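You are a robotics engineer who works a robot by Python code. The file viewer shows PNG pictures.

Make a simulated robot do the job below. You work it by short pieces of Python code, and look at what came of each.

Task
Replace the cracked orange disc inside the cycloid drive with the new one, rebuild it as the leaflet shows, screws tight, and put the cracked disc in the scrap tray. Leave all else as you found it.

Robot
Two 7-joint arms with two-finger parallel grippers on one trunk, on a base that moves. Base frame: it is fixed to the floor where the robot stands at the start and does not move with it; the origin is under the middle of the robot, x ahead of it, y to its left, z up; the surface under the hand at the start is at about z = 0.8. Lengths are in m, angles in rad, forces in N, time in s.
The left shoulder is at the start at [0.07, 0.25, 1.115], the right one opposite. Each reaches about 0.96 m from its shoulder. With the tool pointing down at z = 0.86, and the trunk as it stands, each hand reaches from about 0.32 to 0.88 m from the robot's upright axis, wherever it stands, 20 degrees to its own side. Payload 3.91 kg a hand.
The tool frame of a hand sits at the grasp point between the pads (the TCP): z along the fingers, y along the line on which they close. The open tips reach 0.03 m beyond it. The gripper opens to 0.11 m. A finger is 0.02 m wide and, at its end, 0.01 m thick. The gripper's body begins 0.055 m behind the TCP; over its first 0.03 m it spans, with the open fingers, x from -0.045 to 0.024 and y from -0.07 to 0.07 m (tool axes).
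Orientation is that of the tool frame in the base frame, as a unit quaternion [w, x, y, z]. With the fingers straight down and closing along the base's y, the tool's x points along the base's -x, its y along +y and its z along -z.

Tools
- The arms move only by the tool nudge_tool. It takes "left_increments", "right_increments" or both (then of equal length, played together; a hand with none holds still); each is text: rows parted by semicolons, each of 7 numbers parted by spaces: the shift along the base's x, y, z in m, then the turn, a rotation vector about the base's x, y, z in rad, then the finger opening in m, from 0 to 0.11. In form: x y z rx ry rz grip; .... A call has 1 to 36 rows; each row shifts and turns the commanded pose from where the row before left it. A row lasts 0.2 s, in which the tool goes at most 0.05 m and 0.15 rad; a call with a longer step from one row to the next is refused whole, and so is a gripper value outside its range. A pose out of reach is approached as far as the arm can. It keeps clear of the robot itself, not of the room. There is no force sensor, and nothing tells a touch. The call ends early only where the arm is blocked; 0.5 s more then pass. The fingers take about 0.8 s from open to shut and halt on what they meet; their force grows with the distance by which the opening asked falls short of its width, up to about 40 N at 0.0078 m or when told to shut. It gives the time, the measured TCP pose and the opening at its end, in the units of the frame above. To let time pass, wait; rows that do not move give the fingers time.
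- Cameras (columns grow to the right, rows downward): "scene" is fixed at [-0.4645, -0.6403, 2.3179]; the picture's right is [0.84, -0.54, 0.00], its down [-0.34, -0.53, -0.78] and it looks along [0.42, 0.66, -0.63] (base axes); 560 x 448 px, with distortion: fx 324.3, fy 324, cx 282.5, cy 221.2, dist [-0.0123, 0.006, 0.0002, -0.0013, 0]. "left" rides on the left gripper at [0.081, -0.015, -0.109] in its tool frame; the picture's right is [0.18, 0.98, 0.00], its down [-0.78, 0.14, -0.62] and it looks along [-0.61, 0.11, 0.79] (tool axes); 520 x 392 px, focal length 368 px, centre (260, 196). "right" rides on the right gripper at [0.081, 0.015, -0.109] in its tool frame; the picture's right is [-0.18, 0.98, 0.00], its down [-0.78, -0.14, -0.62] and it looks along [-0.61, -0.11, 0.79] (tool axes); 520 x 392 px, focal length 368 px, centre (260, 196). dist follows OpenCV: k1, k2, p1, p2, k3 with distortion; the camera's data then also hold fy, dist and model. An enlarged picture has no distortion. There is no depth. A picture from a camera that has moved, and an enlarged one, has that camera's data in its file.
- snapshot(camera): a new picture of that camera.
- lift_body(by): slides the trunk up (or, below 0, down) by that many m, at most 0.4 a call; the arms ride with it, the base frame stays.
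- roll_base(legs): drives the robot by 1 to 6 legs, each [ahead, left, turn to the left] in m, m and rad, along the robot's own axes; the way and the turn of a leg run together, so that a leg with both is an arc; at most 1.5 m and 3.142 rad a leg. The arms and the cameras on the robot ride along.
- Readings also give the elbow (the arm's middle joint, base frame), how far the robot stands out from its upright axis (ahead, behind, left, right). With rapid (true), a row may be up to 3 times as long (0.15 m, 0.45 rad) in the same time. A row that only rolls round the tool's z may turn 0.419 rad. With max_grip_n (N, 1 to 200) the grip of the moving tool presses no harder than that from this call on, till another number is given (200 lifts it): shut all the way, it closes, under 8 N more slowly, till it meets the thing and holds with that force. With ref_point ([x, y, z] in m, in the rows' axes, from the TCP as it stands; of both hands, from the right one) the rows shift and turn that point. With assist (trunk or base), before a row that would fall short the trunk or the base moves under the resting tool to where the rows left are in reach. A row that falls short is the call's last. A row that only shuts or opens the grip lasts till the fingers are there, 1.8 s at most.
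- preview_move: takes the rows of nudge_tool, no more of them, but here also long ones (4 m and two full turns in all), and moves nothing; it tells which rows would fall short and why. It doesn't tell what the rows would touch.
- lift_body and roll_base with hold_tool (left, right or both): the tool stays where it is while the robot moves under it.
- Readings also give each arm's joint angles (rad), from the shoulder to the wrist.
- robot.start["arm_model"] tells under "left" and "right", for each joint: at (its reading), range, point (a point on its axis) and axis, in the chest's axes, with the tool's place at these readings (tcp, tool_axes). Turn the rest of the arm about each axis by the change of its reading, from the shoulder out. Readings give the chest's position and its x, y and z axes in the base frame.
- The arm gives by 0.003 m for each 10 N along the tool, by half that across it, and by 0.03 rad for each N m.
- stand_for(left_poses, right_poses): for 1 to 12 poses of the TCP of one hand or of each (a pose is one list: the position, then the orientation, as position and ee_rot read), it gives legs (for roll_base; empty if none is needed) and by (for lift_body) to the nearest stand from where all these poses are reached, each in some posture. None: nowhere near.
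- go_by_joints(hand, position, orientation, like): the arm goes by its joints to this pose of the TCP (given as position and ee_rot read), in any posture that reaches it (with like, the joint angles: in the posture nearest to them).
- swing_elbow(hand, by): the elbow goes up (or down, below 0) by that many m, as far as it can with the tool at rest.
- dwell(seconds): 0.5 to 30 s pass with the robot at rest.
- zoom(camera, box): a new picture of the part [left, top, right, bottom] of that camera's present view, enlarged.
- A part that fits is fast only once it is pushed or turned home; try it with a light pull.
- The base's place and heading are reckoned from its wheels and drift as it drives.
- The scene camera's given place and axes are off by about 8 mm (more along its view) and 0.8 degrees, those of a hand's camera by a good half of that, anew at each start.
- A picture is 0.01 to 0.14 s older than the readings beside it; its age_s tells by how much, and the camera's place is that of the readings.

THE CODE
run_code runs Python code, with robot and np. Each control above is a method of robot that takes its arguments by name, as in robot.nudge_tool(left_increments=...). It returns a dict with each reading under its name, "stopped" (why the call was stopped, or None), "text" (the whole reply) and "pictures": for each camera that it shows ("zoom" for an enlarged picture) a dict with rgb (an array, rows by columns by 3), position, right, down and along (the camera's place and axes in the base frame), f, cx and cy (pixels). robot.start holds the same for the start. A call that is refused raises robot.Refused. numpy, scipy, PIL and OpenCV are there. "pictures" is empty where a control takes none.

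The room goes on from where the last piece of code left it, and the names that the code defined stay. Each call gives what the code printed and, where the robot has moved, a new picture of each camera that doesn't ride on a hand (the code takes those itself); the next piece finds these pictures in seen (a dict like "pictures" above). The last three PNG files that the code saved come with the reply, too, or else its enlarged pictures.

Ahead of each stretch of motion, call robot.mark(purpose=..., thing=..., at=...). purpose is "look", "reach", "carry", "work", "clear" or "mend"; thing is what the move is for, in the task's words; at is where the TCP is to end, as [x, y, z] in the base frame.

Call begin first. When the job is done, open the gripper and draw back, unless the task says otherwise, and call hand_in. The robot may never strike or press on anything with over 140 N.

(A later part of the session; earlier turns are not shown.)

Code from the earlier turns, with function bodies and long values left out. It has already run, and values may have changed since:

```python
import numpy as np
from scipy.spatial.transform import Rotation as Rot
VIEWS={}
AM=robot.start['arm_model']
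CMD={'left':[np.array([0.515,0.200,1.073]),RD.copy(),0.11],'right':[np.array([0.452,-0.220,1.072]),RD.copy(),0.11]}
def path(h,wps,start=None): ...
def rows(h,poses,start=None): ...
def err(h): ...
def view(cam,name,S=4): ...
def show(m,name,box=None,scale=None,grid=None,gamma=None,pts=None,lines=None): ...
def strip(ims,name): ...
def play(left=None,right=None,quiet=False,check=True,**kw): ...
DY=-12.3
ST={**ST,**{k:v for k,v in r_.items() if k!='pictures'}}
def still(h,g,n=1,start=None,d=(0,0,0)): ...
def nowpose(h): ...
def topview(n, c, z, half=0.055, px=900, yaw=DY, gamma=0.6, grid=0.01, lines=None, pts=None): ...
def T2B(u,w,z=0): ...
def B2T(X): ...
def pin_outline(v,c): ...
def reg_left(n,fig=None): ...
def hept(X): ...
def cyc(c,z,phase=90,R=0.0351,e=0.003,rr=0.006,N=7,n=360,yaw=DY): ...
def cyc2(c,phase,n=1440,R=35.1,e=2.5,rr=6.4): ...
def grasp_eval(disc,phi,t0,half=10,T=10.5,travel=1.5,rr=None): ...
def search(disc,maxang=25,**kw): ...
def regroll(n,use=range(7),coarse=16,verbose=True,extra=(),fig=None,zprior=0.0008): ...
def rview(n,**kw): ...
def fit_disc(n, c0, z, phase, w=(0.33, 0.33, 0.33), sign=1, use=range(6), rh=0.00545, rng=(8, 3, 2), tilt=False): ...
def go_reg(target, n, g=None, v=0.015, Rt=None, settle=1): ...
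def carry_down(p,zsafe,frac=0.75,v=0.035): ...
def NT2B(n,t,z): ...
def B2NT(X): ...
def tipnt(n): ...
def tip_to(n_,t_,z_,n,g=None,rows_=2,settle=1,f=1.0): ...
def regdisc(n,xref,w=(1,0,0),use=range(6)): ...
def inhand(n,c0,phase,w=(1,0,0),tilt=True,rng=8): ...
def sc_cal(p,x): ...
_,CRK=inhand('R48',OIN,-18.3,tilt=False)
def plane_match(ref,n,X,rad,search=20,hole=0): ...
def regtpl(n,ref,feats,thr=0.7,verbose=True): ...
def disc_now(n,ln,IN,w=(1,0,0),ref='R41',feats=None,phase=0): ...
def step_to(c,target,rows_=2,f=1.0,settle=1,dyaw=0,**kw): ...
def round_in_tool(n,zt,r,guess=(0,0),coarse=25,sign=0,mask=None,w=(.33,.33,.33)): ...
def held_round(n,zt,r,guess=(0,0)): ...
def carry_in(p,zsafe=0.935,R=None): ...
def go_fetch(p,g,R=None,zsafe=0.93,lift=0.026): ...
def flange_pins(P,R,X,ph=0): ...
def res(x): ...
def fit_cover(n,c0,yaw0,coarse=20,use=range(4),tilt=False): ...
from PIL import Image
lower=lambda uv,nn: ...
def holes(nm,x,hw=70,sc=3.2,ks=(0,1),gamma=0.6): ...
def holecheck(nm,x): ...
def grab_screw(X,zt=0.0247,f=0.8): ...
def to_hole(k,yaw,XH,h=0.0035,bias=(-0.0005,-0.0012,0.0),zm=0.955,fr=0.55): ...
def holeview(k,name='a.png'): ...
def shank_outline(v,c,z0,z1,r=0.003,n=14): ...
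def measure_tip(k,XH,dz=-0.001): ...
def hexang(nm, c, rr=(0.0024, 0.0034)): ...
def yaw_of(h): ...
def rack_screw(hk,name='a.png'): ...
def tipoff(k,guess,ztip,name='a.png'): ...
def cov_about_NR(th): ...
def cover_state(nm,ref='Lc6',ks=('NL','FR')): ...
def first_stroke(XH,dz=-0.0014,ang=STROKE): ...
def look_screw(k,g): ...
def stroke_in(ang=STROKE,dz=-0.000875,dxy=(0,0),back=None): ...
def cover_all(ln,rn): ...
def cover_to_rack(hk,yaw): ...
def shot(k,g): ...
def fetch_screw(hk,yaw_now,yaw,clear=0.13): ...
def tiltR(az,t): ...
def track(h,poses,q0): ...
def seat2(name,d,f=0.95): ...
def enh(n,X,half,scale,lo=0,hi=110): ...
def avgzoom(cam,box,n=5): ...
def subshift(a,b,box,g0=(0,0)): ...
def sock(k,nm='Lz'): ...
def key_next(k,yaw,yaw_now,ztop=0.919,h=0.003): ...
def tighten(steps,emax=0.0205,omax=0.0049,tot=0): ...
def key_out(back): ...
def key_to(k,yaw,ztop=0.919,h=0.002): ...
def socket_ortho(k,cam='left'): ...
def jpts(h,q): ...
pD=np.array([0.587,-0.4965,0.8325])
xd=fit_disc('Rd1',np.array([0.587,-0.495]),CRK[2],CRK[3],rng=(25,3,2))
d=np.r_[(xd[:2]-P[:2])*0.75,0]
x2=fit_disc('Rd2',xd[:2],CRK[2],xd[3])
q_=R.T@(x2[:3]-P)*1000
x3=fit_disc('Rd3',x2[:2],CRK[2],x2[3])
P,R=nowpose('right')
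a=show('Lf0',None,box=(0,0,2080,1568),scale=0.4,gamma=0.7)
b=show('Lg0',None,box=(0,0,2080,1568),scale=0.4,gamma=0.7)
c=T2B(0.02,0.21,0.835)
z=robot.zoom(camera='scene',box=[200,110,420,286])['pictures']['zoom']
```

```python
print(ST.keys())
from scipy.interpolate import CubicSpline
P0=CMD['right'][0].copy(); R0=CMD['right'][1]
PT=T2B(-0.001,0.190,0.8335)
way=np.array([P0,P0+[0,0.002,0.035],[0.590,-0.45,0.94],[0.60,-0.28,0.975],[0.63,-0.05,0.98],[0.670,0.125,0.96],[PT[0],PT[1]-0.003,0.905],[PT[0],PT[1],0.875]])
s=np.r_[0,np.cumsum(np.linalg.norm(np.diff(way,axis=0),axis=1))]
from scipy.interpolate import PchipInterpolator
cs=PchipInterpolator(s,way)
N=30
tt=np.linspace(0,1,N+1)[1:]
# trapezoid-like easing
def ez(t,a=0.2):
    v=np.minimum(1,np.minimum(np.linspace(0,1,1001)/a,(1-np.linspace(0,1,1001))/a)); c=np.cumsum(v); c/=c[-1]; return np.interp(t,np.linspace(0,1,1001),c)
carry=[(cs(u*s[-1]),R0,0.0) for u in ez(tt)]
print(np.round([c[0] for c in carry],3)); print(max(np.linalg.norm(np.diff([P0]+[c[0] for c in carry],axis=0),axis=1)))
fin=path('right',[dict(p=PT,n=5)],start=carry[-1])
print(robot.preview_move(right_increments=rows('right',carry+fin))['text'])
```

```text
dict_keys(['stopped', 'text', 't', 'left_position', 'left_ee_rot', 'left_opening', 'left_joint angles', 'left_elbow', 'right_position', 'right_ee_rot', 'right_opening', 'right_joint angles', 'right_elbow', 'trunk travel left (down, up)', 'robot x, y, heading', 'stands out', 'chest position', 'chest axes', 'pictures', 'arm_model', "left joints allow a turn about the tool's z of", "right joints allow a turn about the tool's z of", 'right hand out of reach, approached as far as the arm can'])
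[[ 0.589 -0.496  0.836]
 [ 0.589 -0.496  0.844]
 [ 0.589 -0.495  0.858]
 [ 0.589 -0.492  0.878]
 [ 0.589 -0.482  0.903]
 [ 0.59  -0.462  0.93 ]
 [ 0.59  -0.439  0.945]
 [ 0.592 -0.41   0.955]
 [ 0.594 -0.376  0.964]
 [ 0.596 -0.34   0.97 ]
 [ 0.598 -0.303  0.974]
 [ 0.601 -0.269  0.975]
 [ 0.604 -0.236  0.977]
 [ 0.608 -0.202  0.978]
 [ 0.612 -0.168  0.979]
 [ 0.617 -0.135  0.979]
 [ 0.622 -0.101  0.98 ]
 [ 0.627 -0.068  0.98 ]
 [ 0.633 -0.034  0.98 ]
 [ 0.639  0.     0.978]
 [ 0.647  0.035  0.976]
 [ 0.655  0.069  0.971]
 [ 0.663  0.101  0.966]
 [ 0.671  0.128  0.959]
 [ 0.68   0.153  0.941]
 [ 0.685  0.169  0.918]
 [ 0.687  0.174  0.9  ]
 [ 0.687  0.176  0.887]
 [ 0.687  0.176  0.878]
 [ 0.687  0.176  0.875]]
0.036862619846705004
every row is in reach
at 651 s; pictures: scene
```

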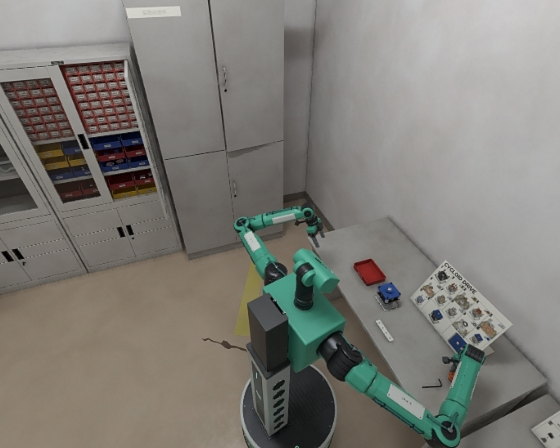

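```python
Q=track('right',carry+fin,ST['right_joint angles'])
JL=jpts('left',ST['left_joint angles'])
print(np.round(JL,3)); print(T2B(0,0,0.9), ST['right_elbow'], ST['right_joint angles'])
for q,c in list(zip(Q,carry+fin))[::3]+[(Q[-1],fin[-1])]:
    J=jpts('right',q[:7]); print(np.round(c[0],3),'q',np.round(q,2),'elbow',np.round(J[3],2),'wrist',np.round(J[5],2))
print(AM['right']['range'])
Image.fromarray(robot.zoom(camera='scene',box=[330,240,530,400])['pictures']['zoom']['rgb']).resize((1120,896),Image.BICUBIC).save('a.png')
```

```text
[[0.069 0.175 1.115]
 [0.069 0.25  1.115]
 [0.076 0.37  1.114]
 [0.111 0.649 1.12 ]
 [0.214 0.603 1.159]
 [0.413 0.469 1.236]
 [0.425 0.449 1.186]]
[ 0.6471 -0.0097  0.9   ] [0.233, -0.6029, 1.0145] [0.942, 1.117, -0.946, 1.553, -1.829, 1.606, -2.269]
[ 0.589 -0.496  0.836] q [ 0.95  1.11 -0.95  1.54 -1.83  1.62 -2.27  0.  ] elbow [ 0.23 -0.6   1.01] wrist [ 0.59 -0.5   1.03]
[ 0.589 -0.492  0.878] q [ 1.01  1.11 -0.93  1.56 -1.81  1.7  -2.26  0.  ] elbow [ 0.24 -0.6   1.02] wrist [ 0.59 -0.49  1.07]
[ 0.59  -0.439  0.945] q [ 1.13  1.05 -0.9   1.64 -1.77  1.86 -2.12  0.  ] elbow [ 0.27 -0.59  1.04] wrist [ 0.59 -0.44  1.14]
[ 0.596 -0.34   0.97 ] q [ 1.2   0.89 -0.92  1.71 -1.77  1.94 -1.9   0.  ] elbow [ 0.32 -0.55  1.03] wrist [ 0.6  -0.34  1.16]
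[ 0.604 -0.236  0.977] q [ 1.24  0.69 -0.97  1.7  -1.79  1.98 -1.71  0.  ] elbow [ 0.38 -0.49  1.02] wrist [ 0.6  -0.24  1.17]
[ 0.617 -0.135  0.979] q [ 1.29  0.47 -1.02  1.61 -1.82  1.99 -1.59  0.  ] elbow [ 0.42 -0.41  1.02] wrist [ 0.62 -0.13  1.17]
[ 0.633 -0.034  0.98 ] q [ 1.34  0.24 -1.08  1.44 -1.87  1.96 -1.53  0.  ] elbow [ 0.45 -0.33  1.03] wrist [ 0.63 -0.03  1.17]
[0.655 0.069 0.971] q [ 1.39 -0.01 -1.13  1.15 -1.93  1.89 -1.56  0.01] elbow [ 0.46 -0.23  1.05] wrist [0.66 0.07 1.16]
[0.68  0.153 0.941] q [ 1.43 -0.25 -1.18  0.75 -1.98  1.76 -1.67  0.02] elbow [ 0.45 -0.13  1.07] wrist [0.68 0.15 1.13]
[0.687 0.176 0.887] q [ 1.39 -0.35 -1.21  0.56 -2.01  1.65 -1.74  0.  ] elbow [ 0.43 -0.09  1.06] wrist [0.69 0.18 1.08]
[0.687 0.176 0.871] q [ 1.37 -0.36 -1.22  0.55 -2.02  1.62 -1.75  0.  ] elbow [ 0.43 -0.09  1.05] wrist [0.69 0.18 1.06]
[0.687 0.176 0.846] q [ 1.34 -0.36 -1.24  0.52 -2.03  1.59 -1.76  0.  ] elbow [ 0.43 -0.09  1.04] wrist [0.69 0.18 1.04]
[0.687 0.176 0.834] q [ 1.33 -0.37 -1.24  0.51 -2.04  1.57 -1.77  0.  ] elbow [ 0.43 -0.09  1.03] wrist [0.69 0.18 1.02]
[[-1.15192, 2.96706], [-0.40143, 2.56563], [-2.56563, 2.56563], [0.03491, 2.51327], [-2.86234, 2.86234], [-2.00713, 2.00713], [-3.00197, 3.00197]]
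at 651 s; pictures: a.png
```

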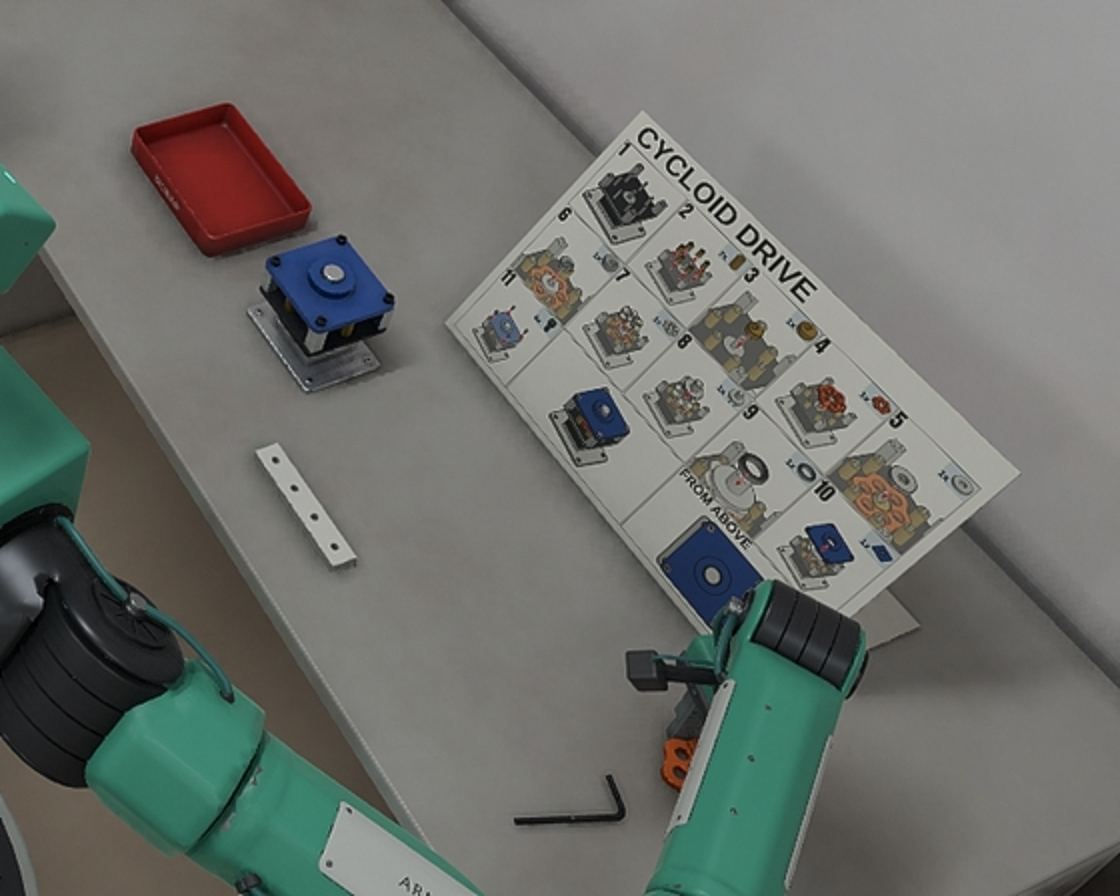

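```python
way=np.array([P0,P0+[0,0.002,0.035],[0.590,-0.45,0.93],[0.60,-0.28,0.958],[0.63,-0.05,0.964],[0.670,0.115,0.955],[PT[0],PT[1]-0.003,0.905],[PT[0],PT[1],0.875]])
s=np.r_[0,np.cumsum(np.linalg.norm(np.diff(way,axis=0),axis=1))]
cs=PchipInterpolator(s,way)
N=26; tt=np.linspace(0,1,N+1)[1:]
carry=[(cs(u*s[-1]),R0,0.0) for u in ez(tt)]
print(max(np.linalg.norm(np.diff([P0]+[c[0] for c in carry],axis=0),axis=1)))
robot.mark(purpose='carry',thing='cracked orange disc',at=[float(x) for x in PT])
r=play(right=carry)
view('right','Rg1'); view('left','Lg1')
strip([show('Rg1',None,box=(0,0,2080,1176),scale=0.42,gamma=0.7),show('Lg1',None,box=(500,100,1700,900),scale=0.62,gamma=0.7)],'a.png')
Pn=np.array(ST['right_position']); print(B2T(Pn))
topview('Rg1',T2B(0.02,0.21,0.835),0.835,half=0.11,px=800,grid=0.02,pts=[[Pn[0],Pn[1],0.835]]).save('b.png')
```

```text
0.04141800993309963
t=656.9 right pos [0.6876 0.1788 0.8738] err mm [ 1.   2.7 -1.2] rot [-0.0039  0.001   0.0023] open 0.0557 q [1.456, -0.328, -1.463, 0.583, -1.754, 1.557, -1.707]
[-0.0006  0.1928  0.8738]
at 657 s; pictures: scene, a.png, b.png
```

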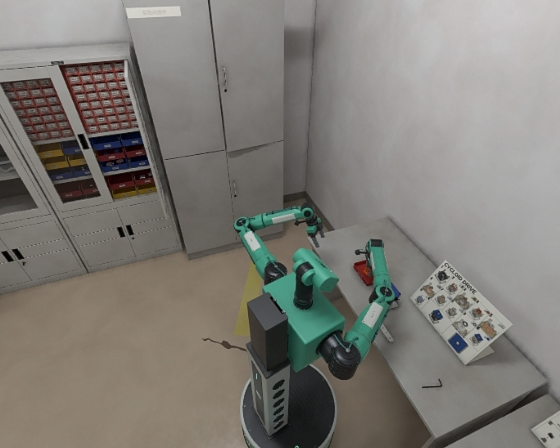

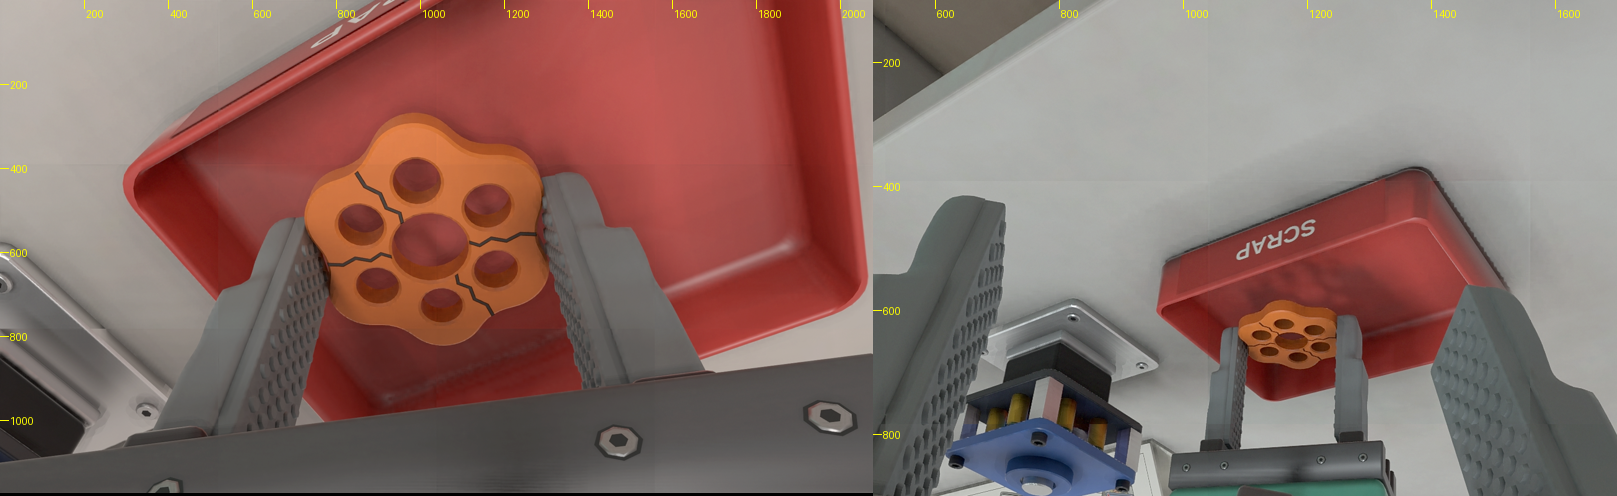

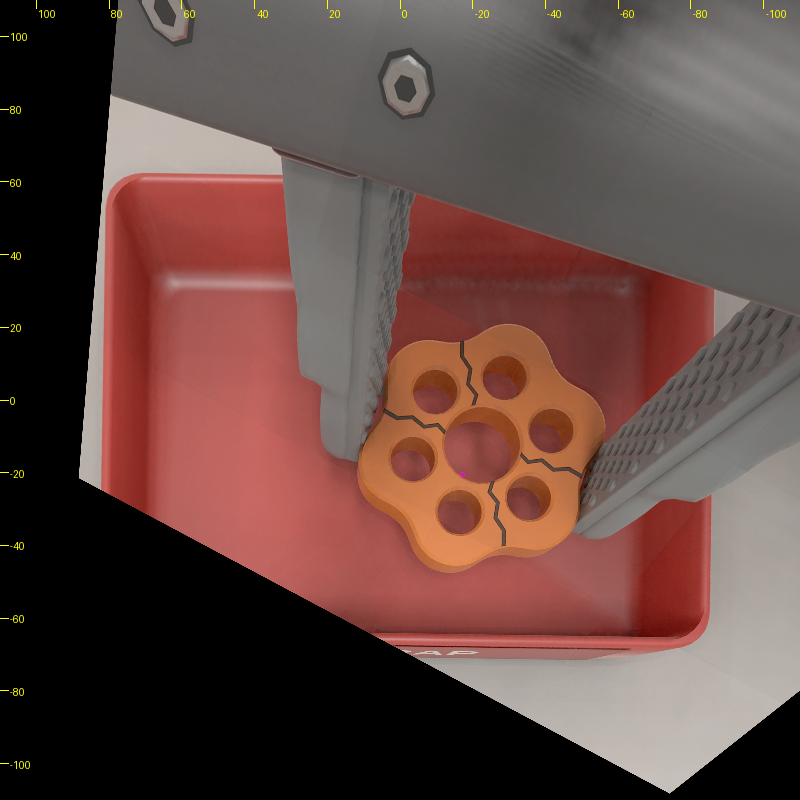

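```python
PD=np.array([PT[0],PT[1],0.8345])
r=play(right=path('right',[dict(p=PD,n=4)]))
view('right','Rg2'); view('left','Lg2')
strip([show('Rg2',None,box=(0,0,2080,1176),scale=0.42,gamma=0.7),show('Lg2',None,box=(900,330,1600,800),scale=1.1,gamma=0.7)],'a.png')
```

```text
t=658.3 right pos [0.6873 0.1781 0.8336] err mm [ 0.7  2.  -0.9] rot [-0.0039  0.001   0.0023] open 0.0557 q [1.403, -0.347, -1.489, 0.534, -1.77, 1.504, -1.733]
at 658 s; pictures: scene, a.png
```

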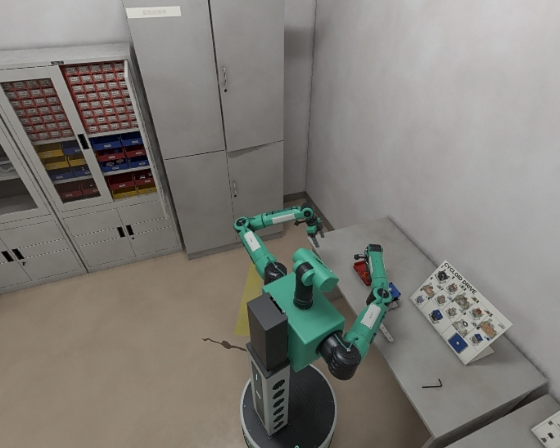

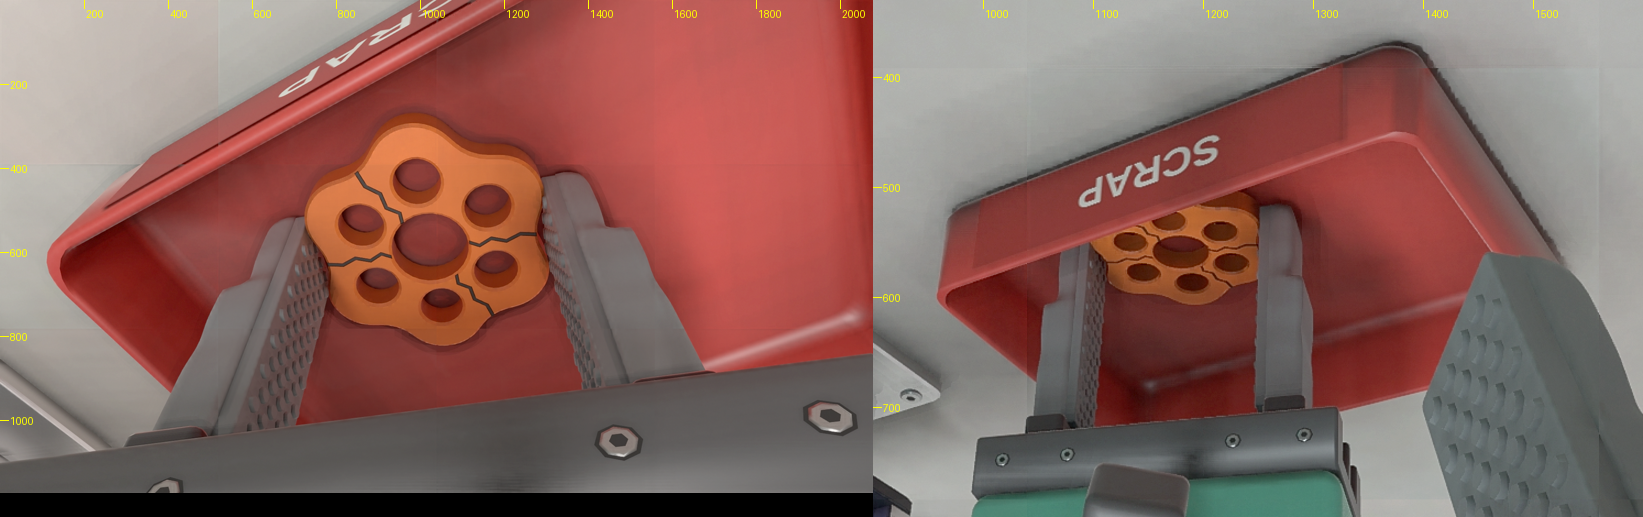

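```python
PE=np.array([0.48,-0.22,1.04]); RE=tiltR(10,25)
rel=[(PD,R0,0.064)]*3
up=path('right',[dict(p=PD+[0,0,0.045],n=3,ease=False)],start=rel[-1])
Pu=up[-1][0]
way=np.array([Pu,Pu+[-0.003,-0.004,0.04],[0.655,0.11,0.975],[0.57,-0.06,1.015],PE])
s=np.r_[0,np.cumsum(np.linalg.norm(np.diff(way,axis=0),axis=1))]; cs=PchipInterpolator(s,way)
N=16; uu=np.linspace(0,1,1001); vv=np.minimum(1,np.minimum(0.5+uu/0.3,(1-uu)/0.25)); cc=np.cumsum(vv); cc/=cc[-1]
rv=Rot.from_matrix(RE@R0.T).as_rotvec(); back=[]
for u in np.interp(np.linspace(0,1,N+1)[1:],uu,cc):
    a=np.clip((u-0.1)/0.9,0,1)
    back.append((cs(u*s[-1]),Rot.from_rotvec(rv*a).as_matrix()@R0,0.064+0.016*a))
allr=rel+up+back
print(max(np.linalg.norm(np.diff([PD]+[c[0] for c in allr],axis=0),axis=1)))
Q=track('right',allr,ST['right_joint angles']); print(np.round(Q[::3],2)); print([np.round(jpts('right',q[:7])[3],2) for q in Q[::3]])
robot.mark(purpose='clear',thing='cracked orange disc',at=[float(x) for x in PE])
r=play(right=allr)
view('right','Rg3'); view('left','Lg3')
strip([show('Rg3',None,box=(0,0,2080,1176),scale=0.42,gamma=0.7),show('Lg3',None,box=(500,300,1600,1000),scale=0.75,gamma=0.7)],'a.png')
Image.fromarray(robot.zoom(camera='scene',box=[335,240,435,320])['pictures']['zoom']['rgb']).resize((1120,896),Image.BICUBIC).save('b.png')
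```

```text
0.04018548742320588
[[ 1.4  -0.35 -1.49  0.52 -1.77  1.5  -1.75  0.  ]
 [ 1.42 -0.34 -1.48  0.54 -1.76  1.52 -1.74  0.  ]
 [ 1.49 -0.31 -1.45  0.6  -1.73  1.59 -1.7   0.  ]
 [ 1.56 -0.03 -1.41  1.11 -1.72  1.68 -1.6   0.01]
 [ 1.58  0.27 -1.4   1.58 -1.74  1.7  -1.62  0.01]
 [ 1.59  0.57 -1.36  1.95 -1.76  1.69 -1.73  0.  ]
 [ 1.59  0.89 -1.31  2.23 -1.75  1.64 -1.94  0.  ]
 [ 1.59  1.03 -1.28  2.32 -1.74  1.6  -2.05  0.  ]]
[array([ 0.43, -0.09,  1.06]), array([ 0.43, -0.09,  1.06]), array([ 0.44, -0.1 ,  1.09]), array([ 0.47, -0.21,  1.12]), array([ 0.46, -0.33,  1.12]), array([ 0.41, -0.45,  1.13]), array([ 0.34, -0.54,  1.13]), array([ 0.29, -0.58,  1.13])]
t=663.3 right pos [ 0.4782 -0.2163  1.0371] err mm [-1.8  3.7 -2.9] rot [ 0.0008 -0.0005 -0.0021] open 0.0803 q [1.562, 1.005, -1.239, 2.332, -1.751, 1.623, -2.023]
at 663 s; pictures: scene, a.png, b.png
```

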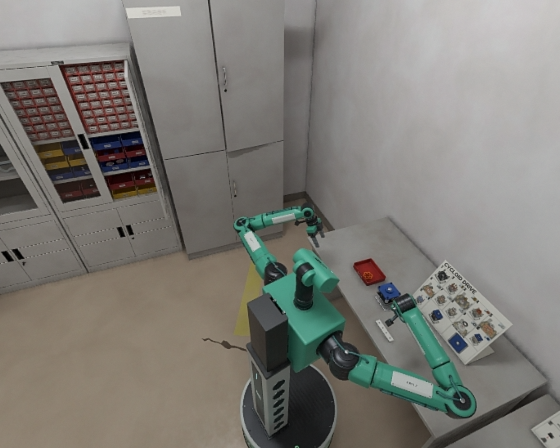

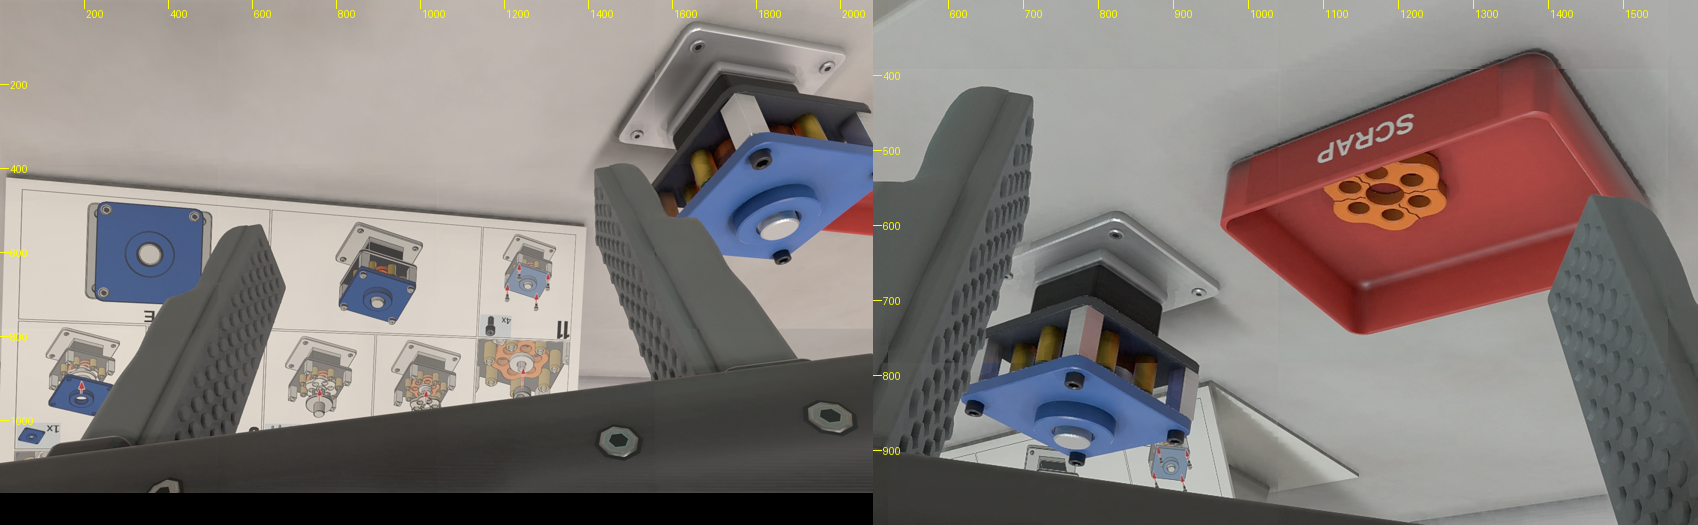

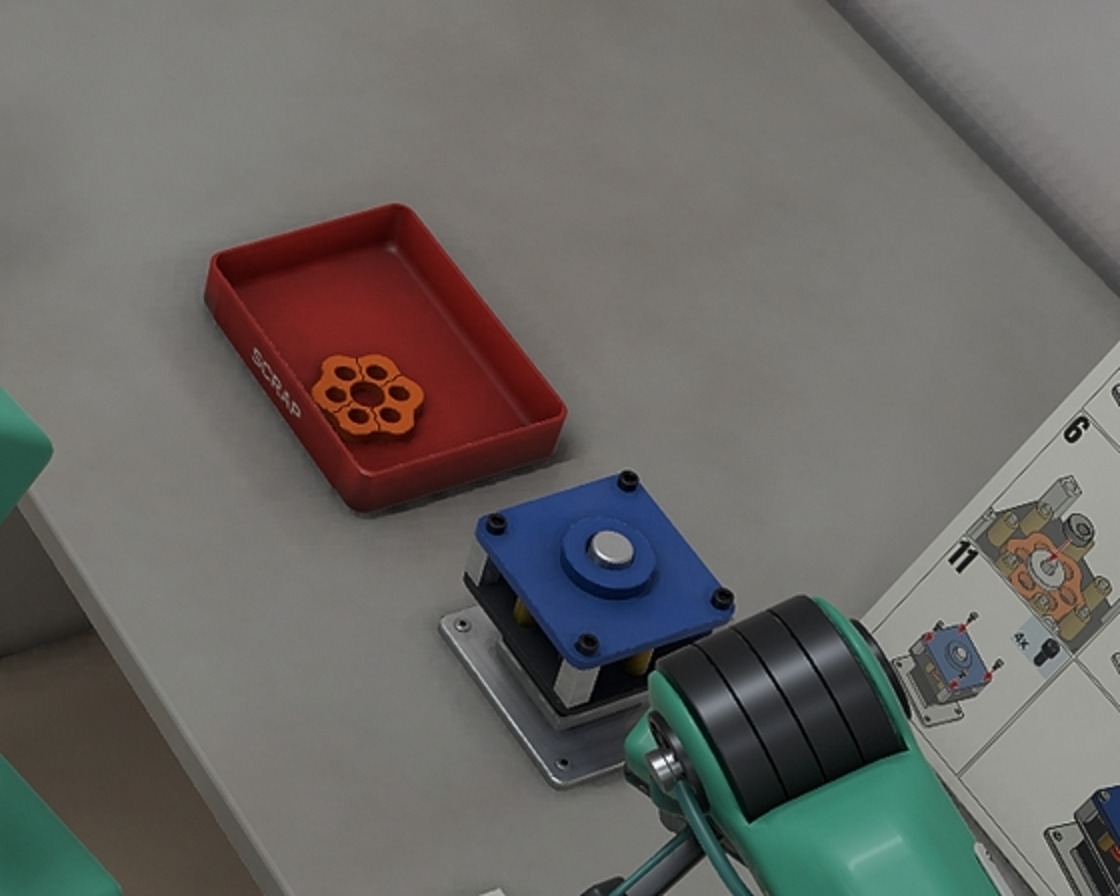

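```python
s0=robot.start['pictures']['scene']['rgb']; s1=robot.snapshot(camera='scene')['pictures']['scene']['rgb']
box=(320,210,560,448)
strip([Image.fromarray(s).crop(box).resize((840,833),Image.BICUBIC) for s in (s0,s1)],'a.png')
strip([show('Rg3',None,box=(1400,30,2080,700),scale=1.1,gamma=0.7).rotate(180),show('Lg3',None,box=(580,560,1000,950),scale=1.9,gamma=0.7).rotate(180)],'b.png')
show('Lg3','c.png',box=(0,500,600,950),gamma=0.7)
print(ST['left_opening'],ST['right_opening'],ST['left_position'],ST['right_position'])
```

```text
0.0801 0.0803 [0.4589, 0.401, 1.0618] [0.4782, -0.2163, 1.0371]
at 663 s; pictures: a.png, b.png, c.png
```

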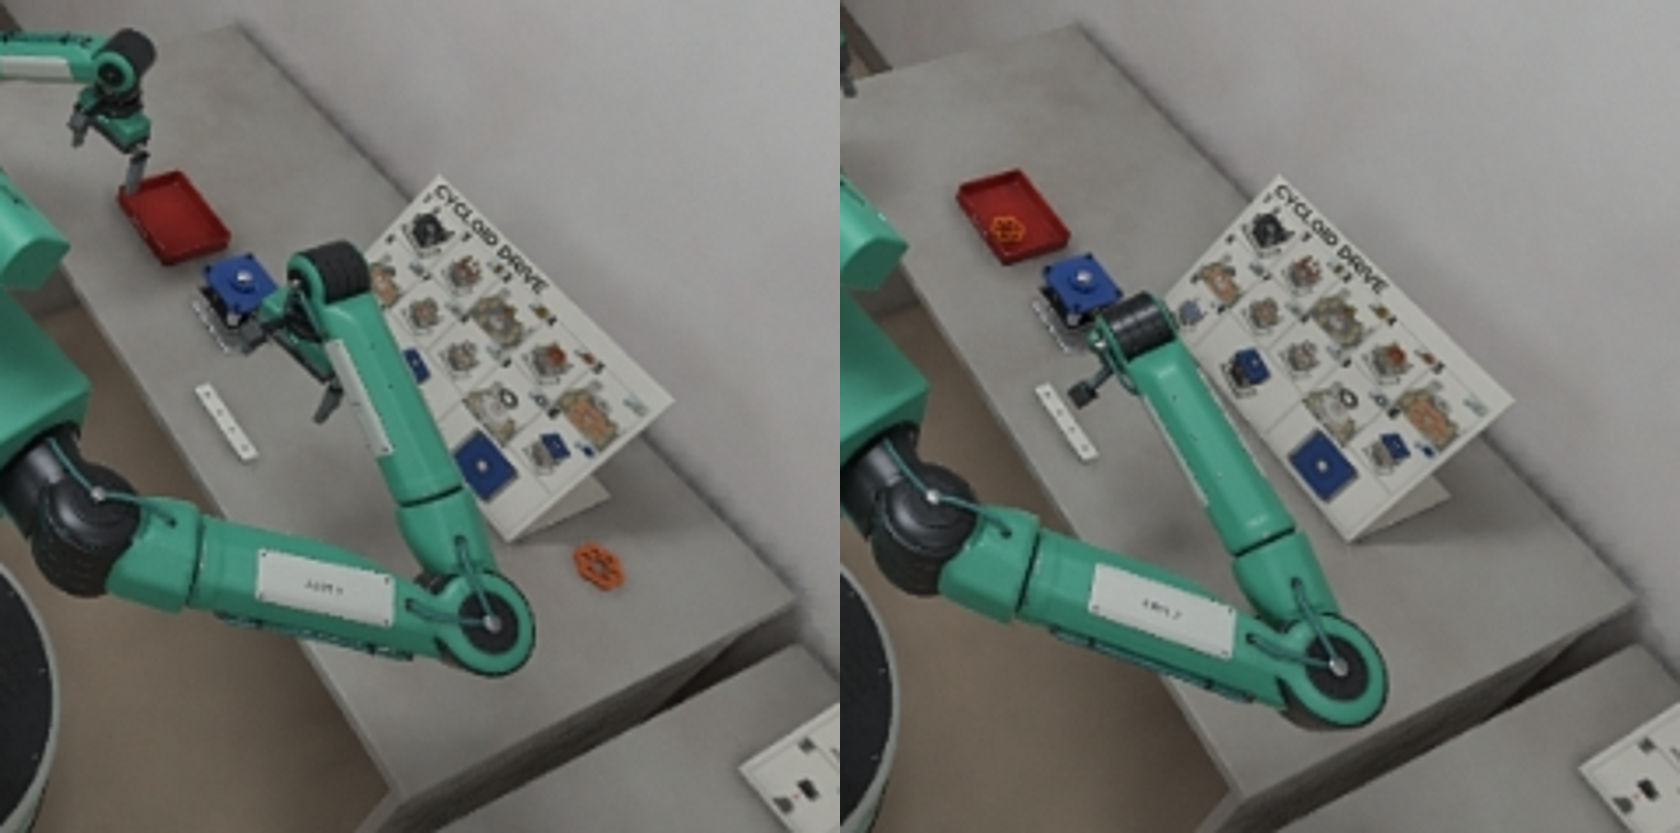

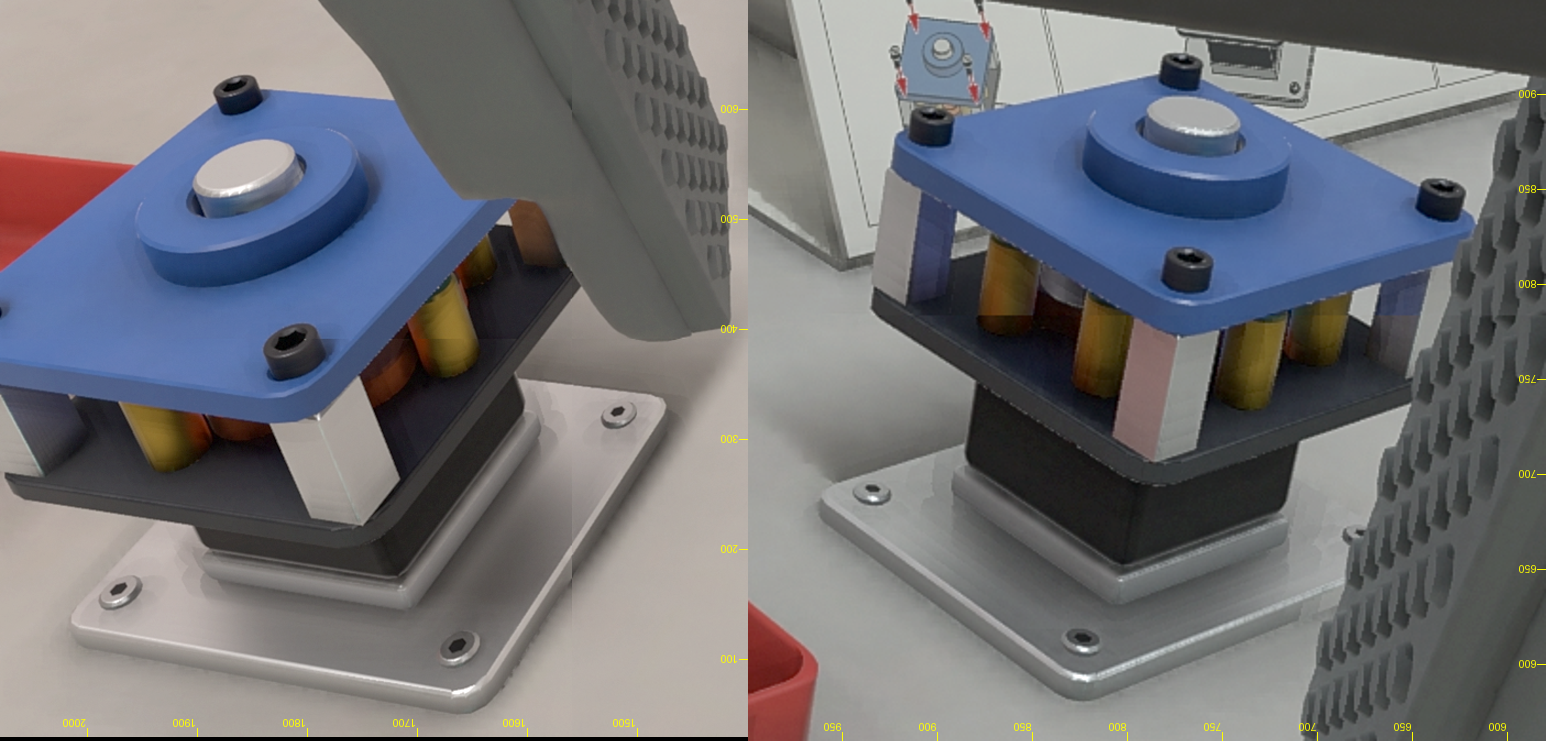

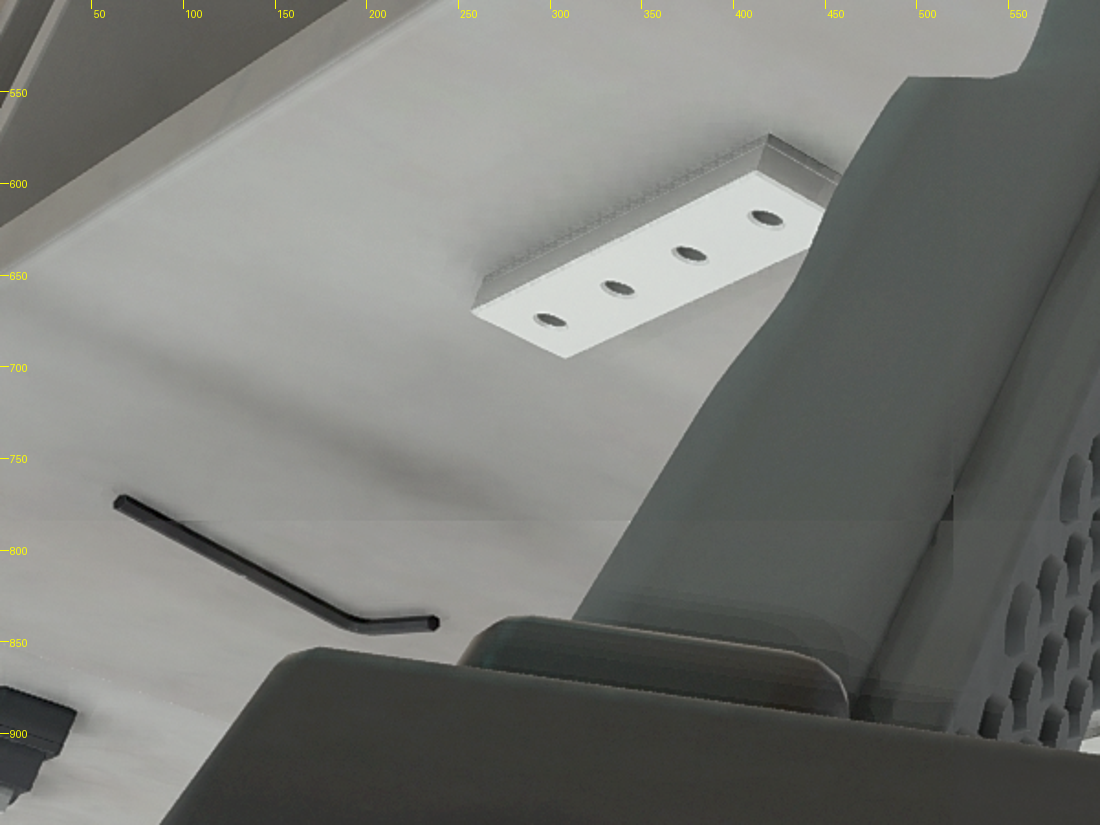

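Request:
hand_in()

```text
Handed in.
```

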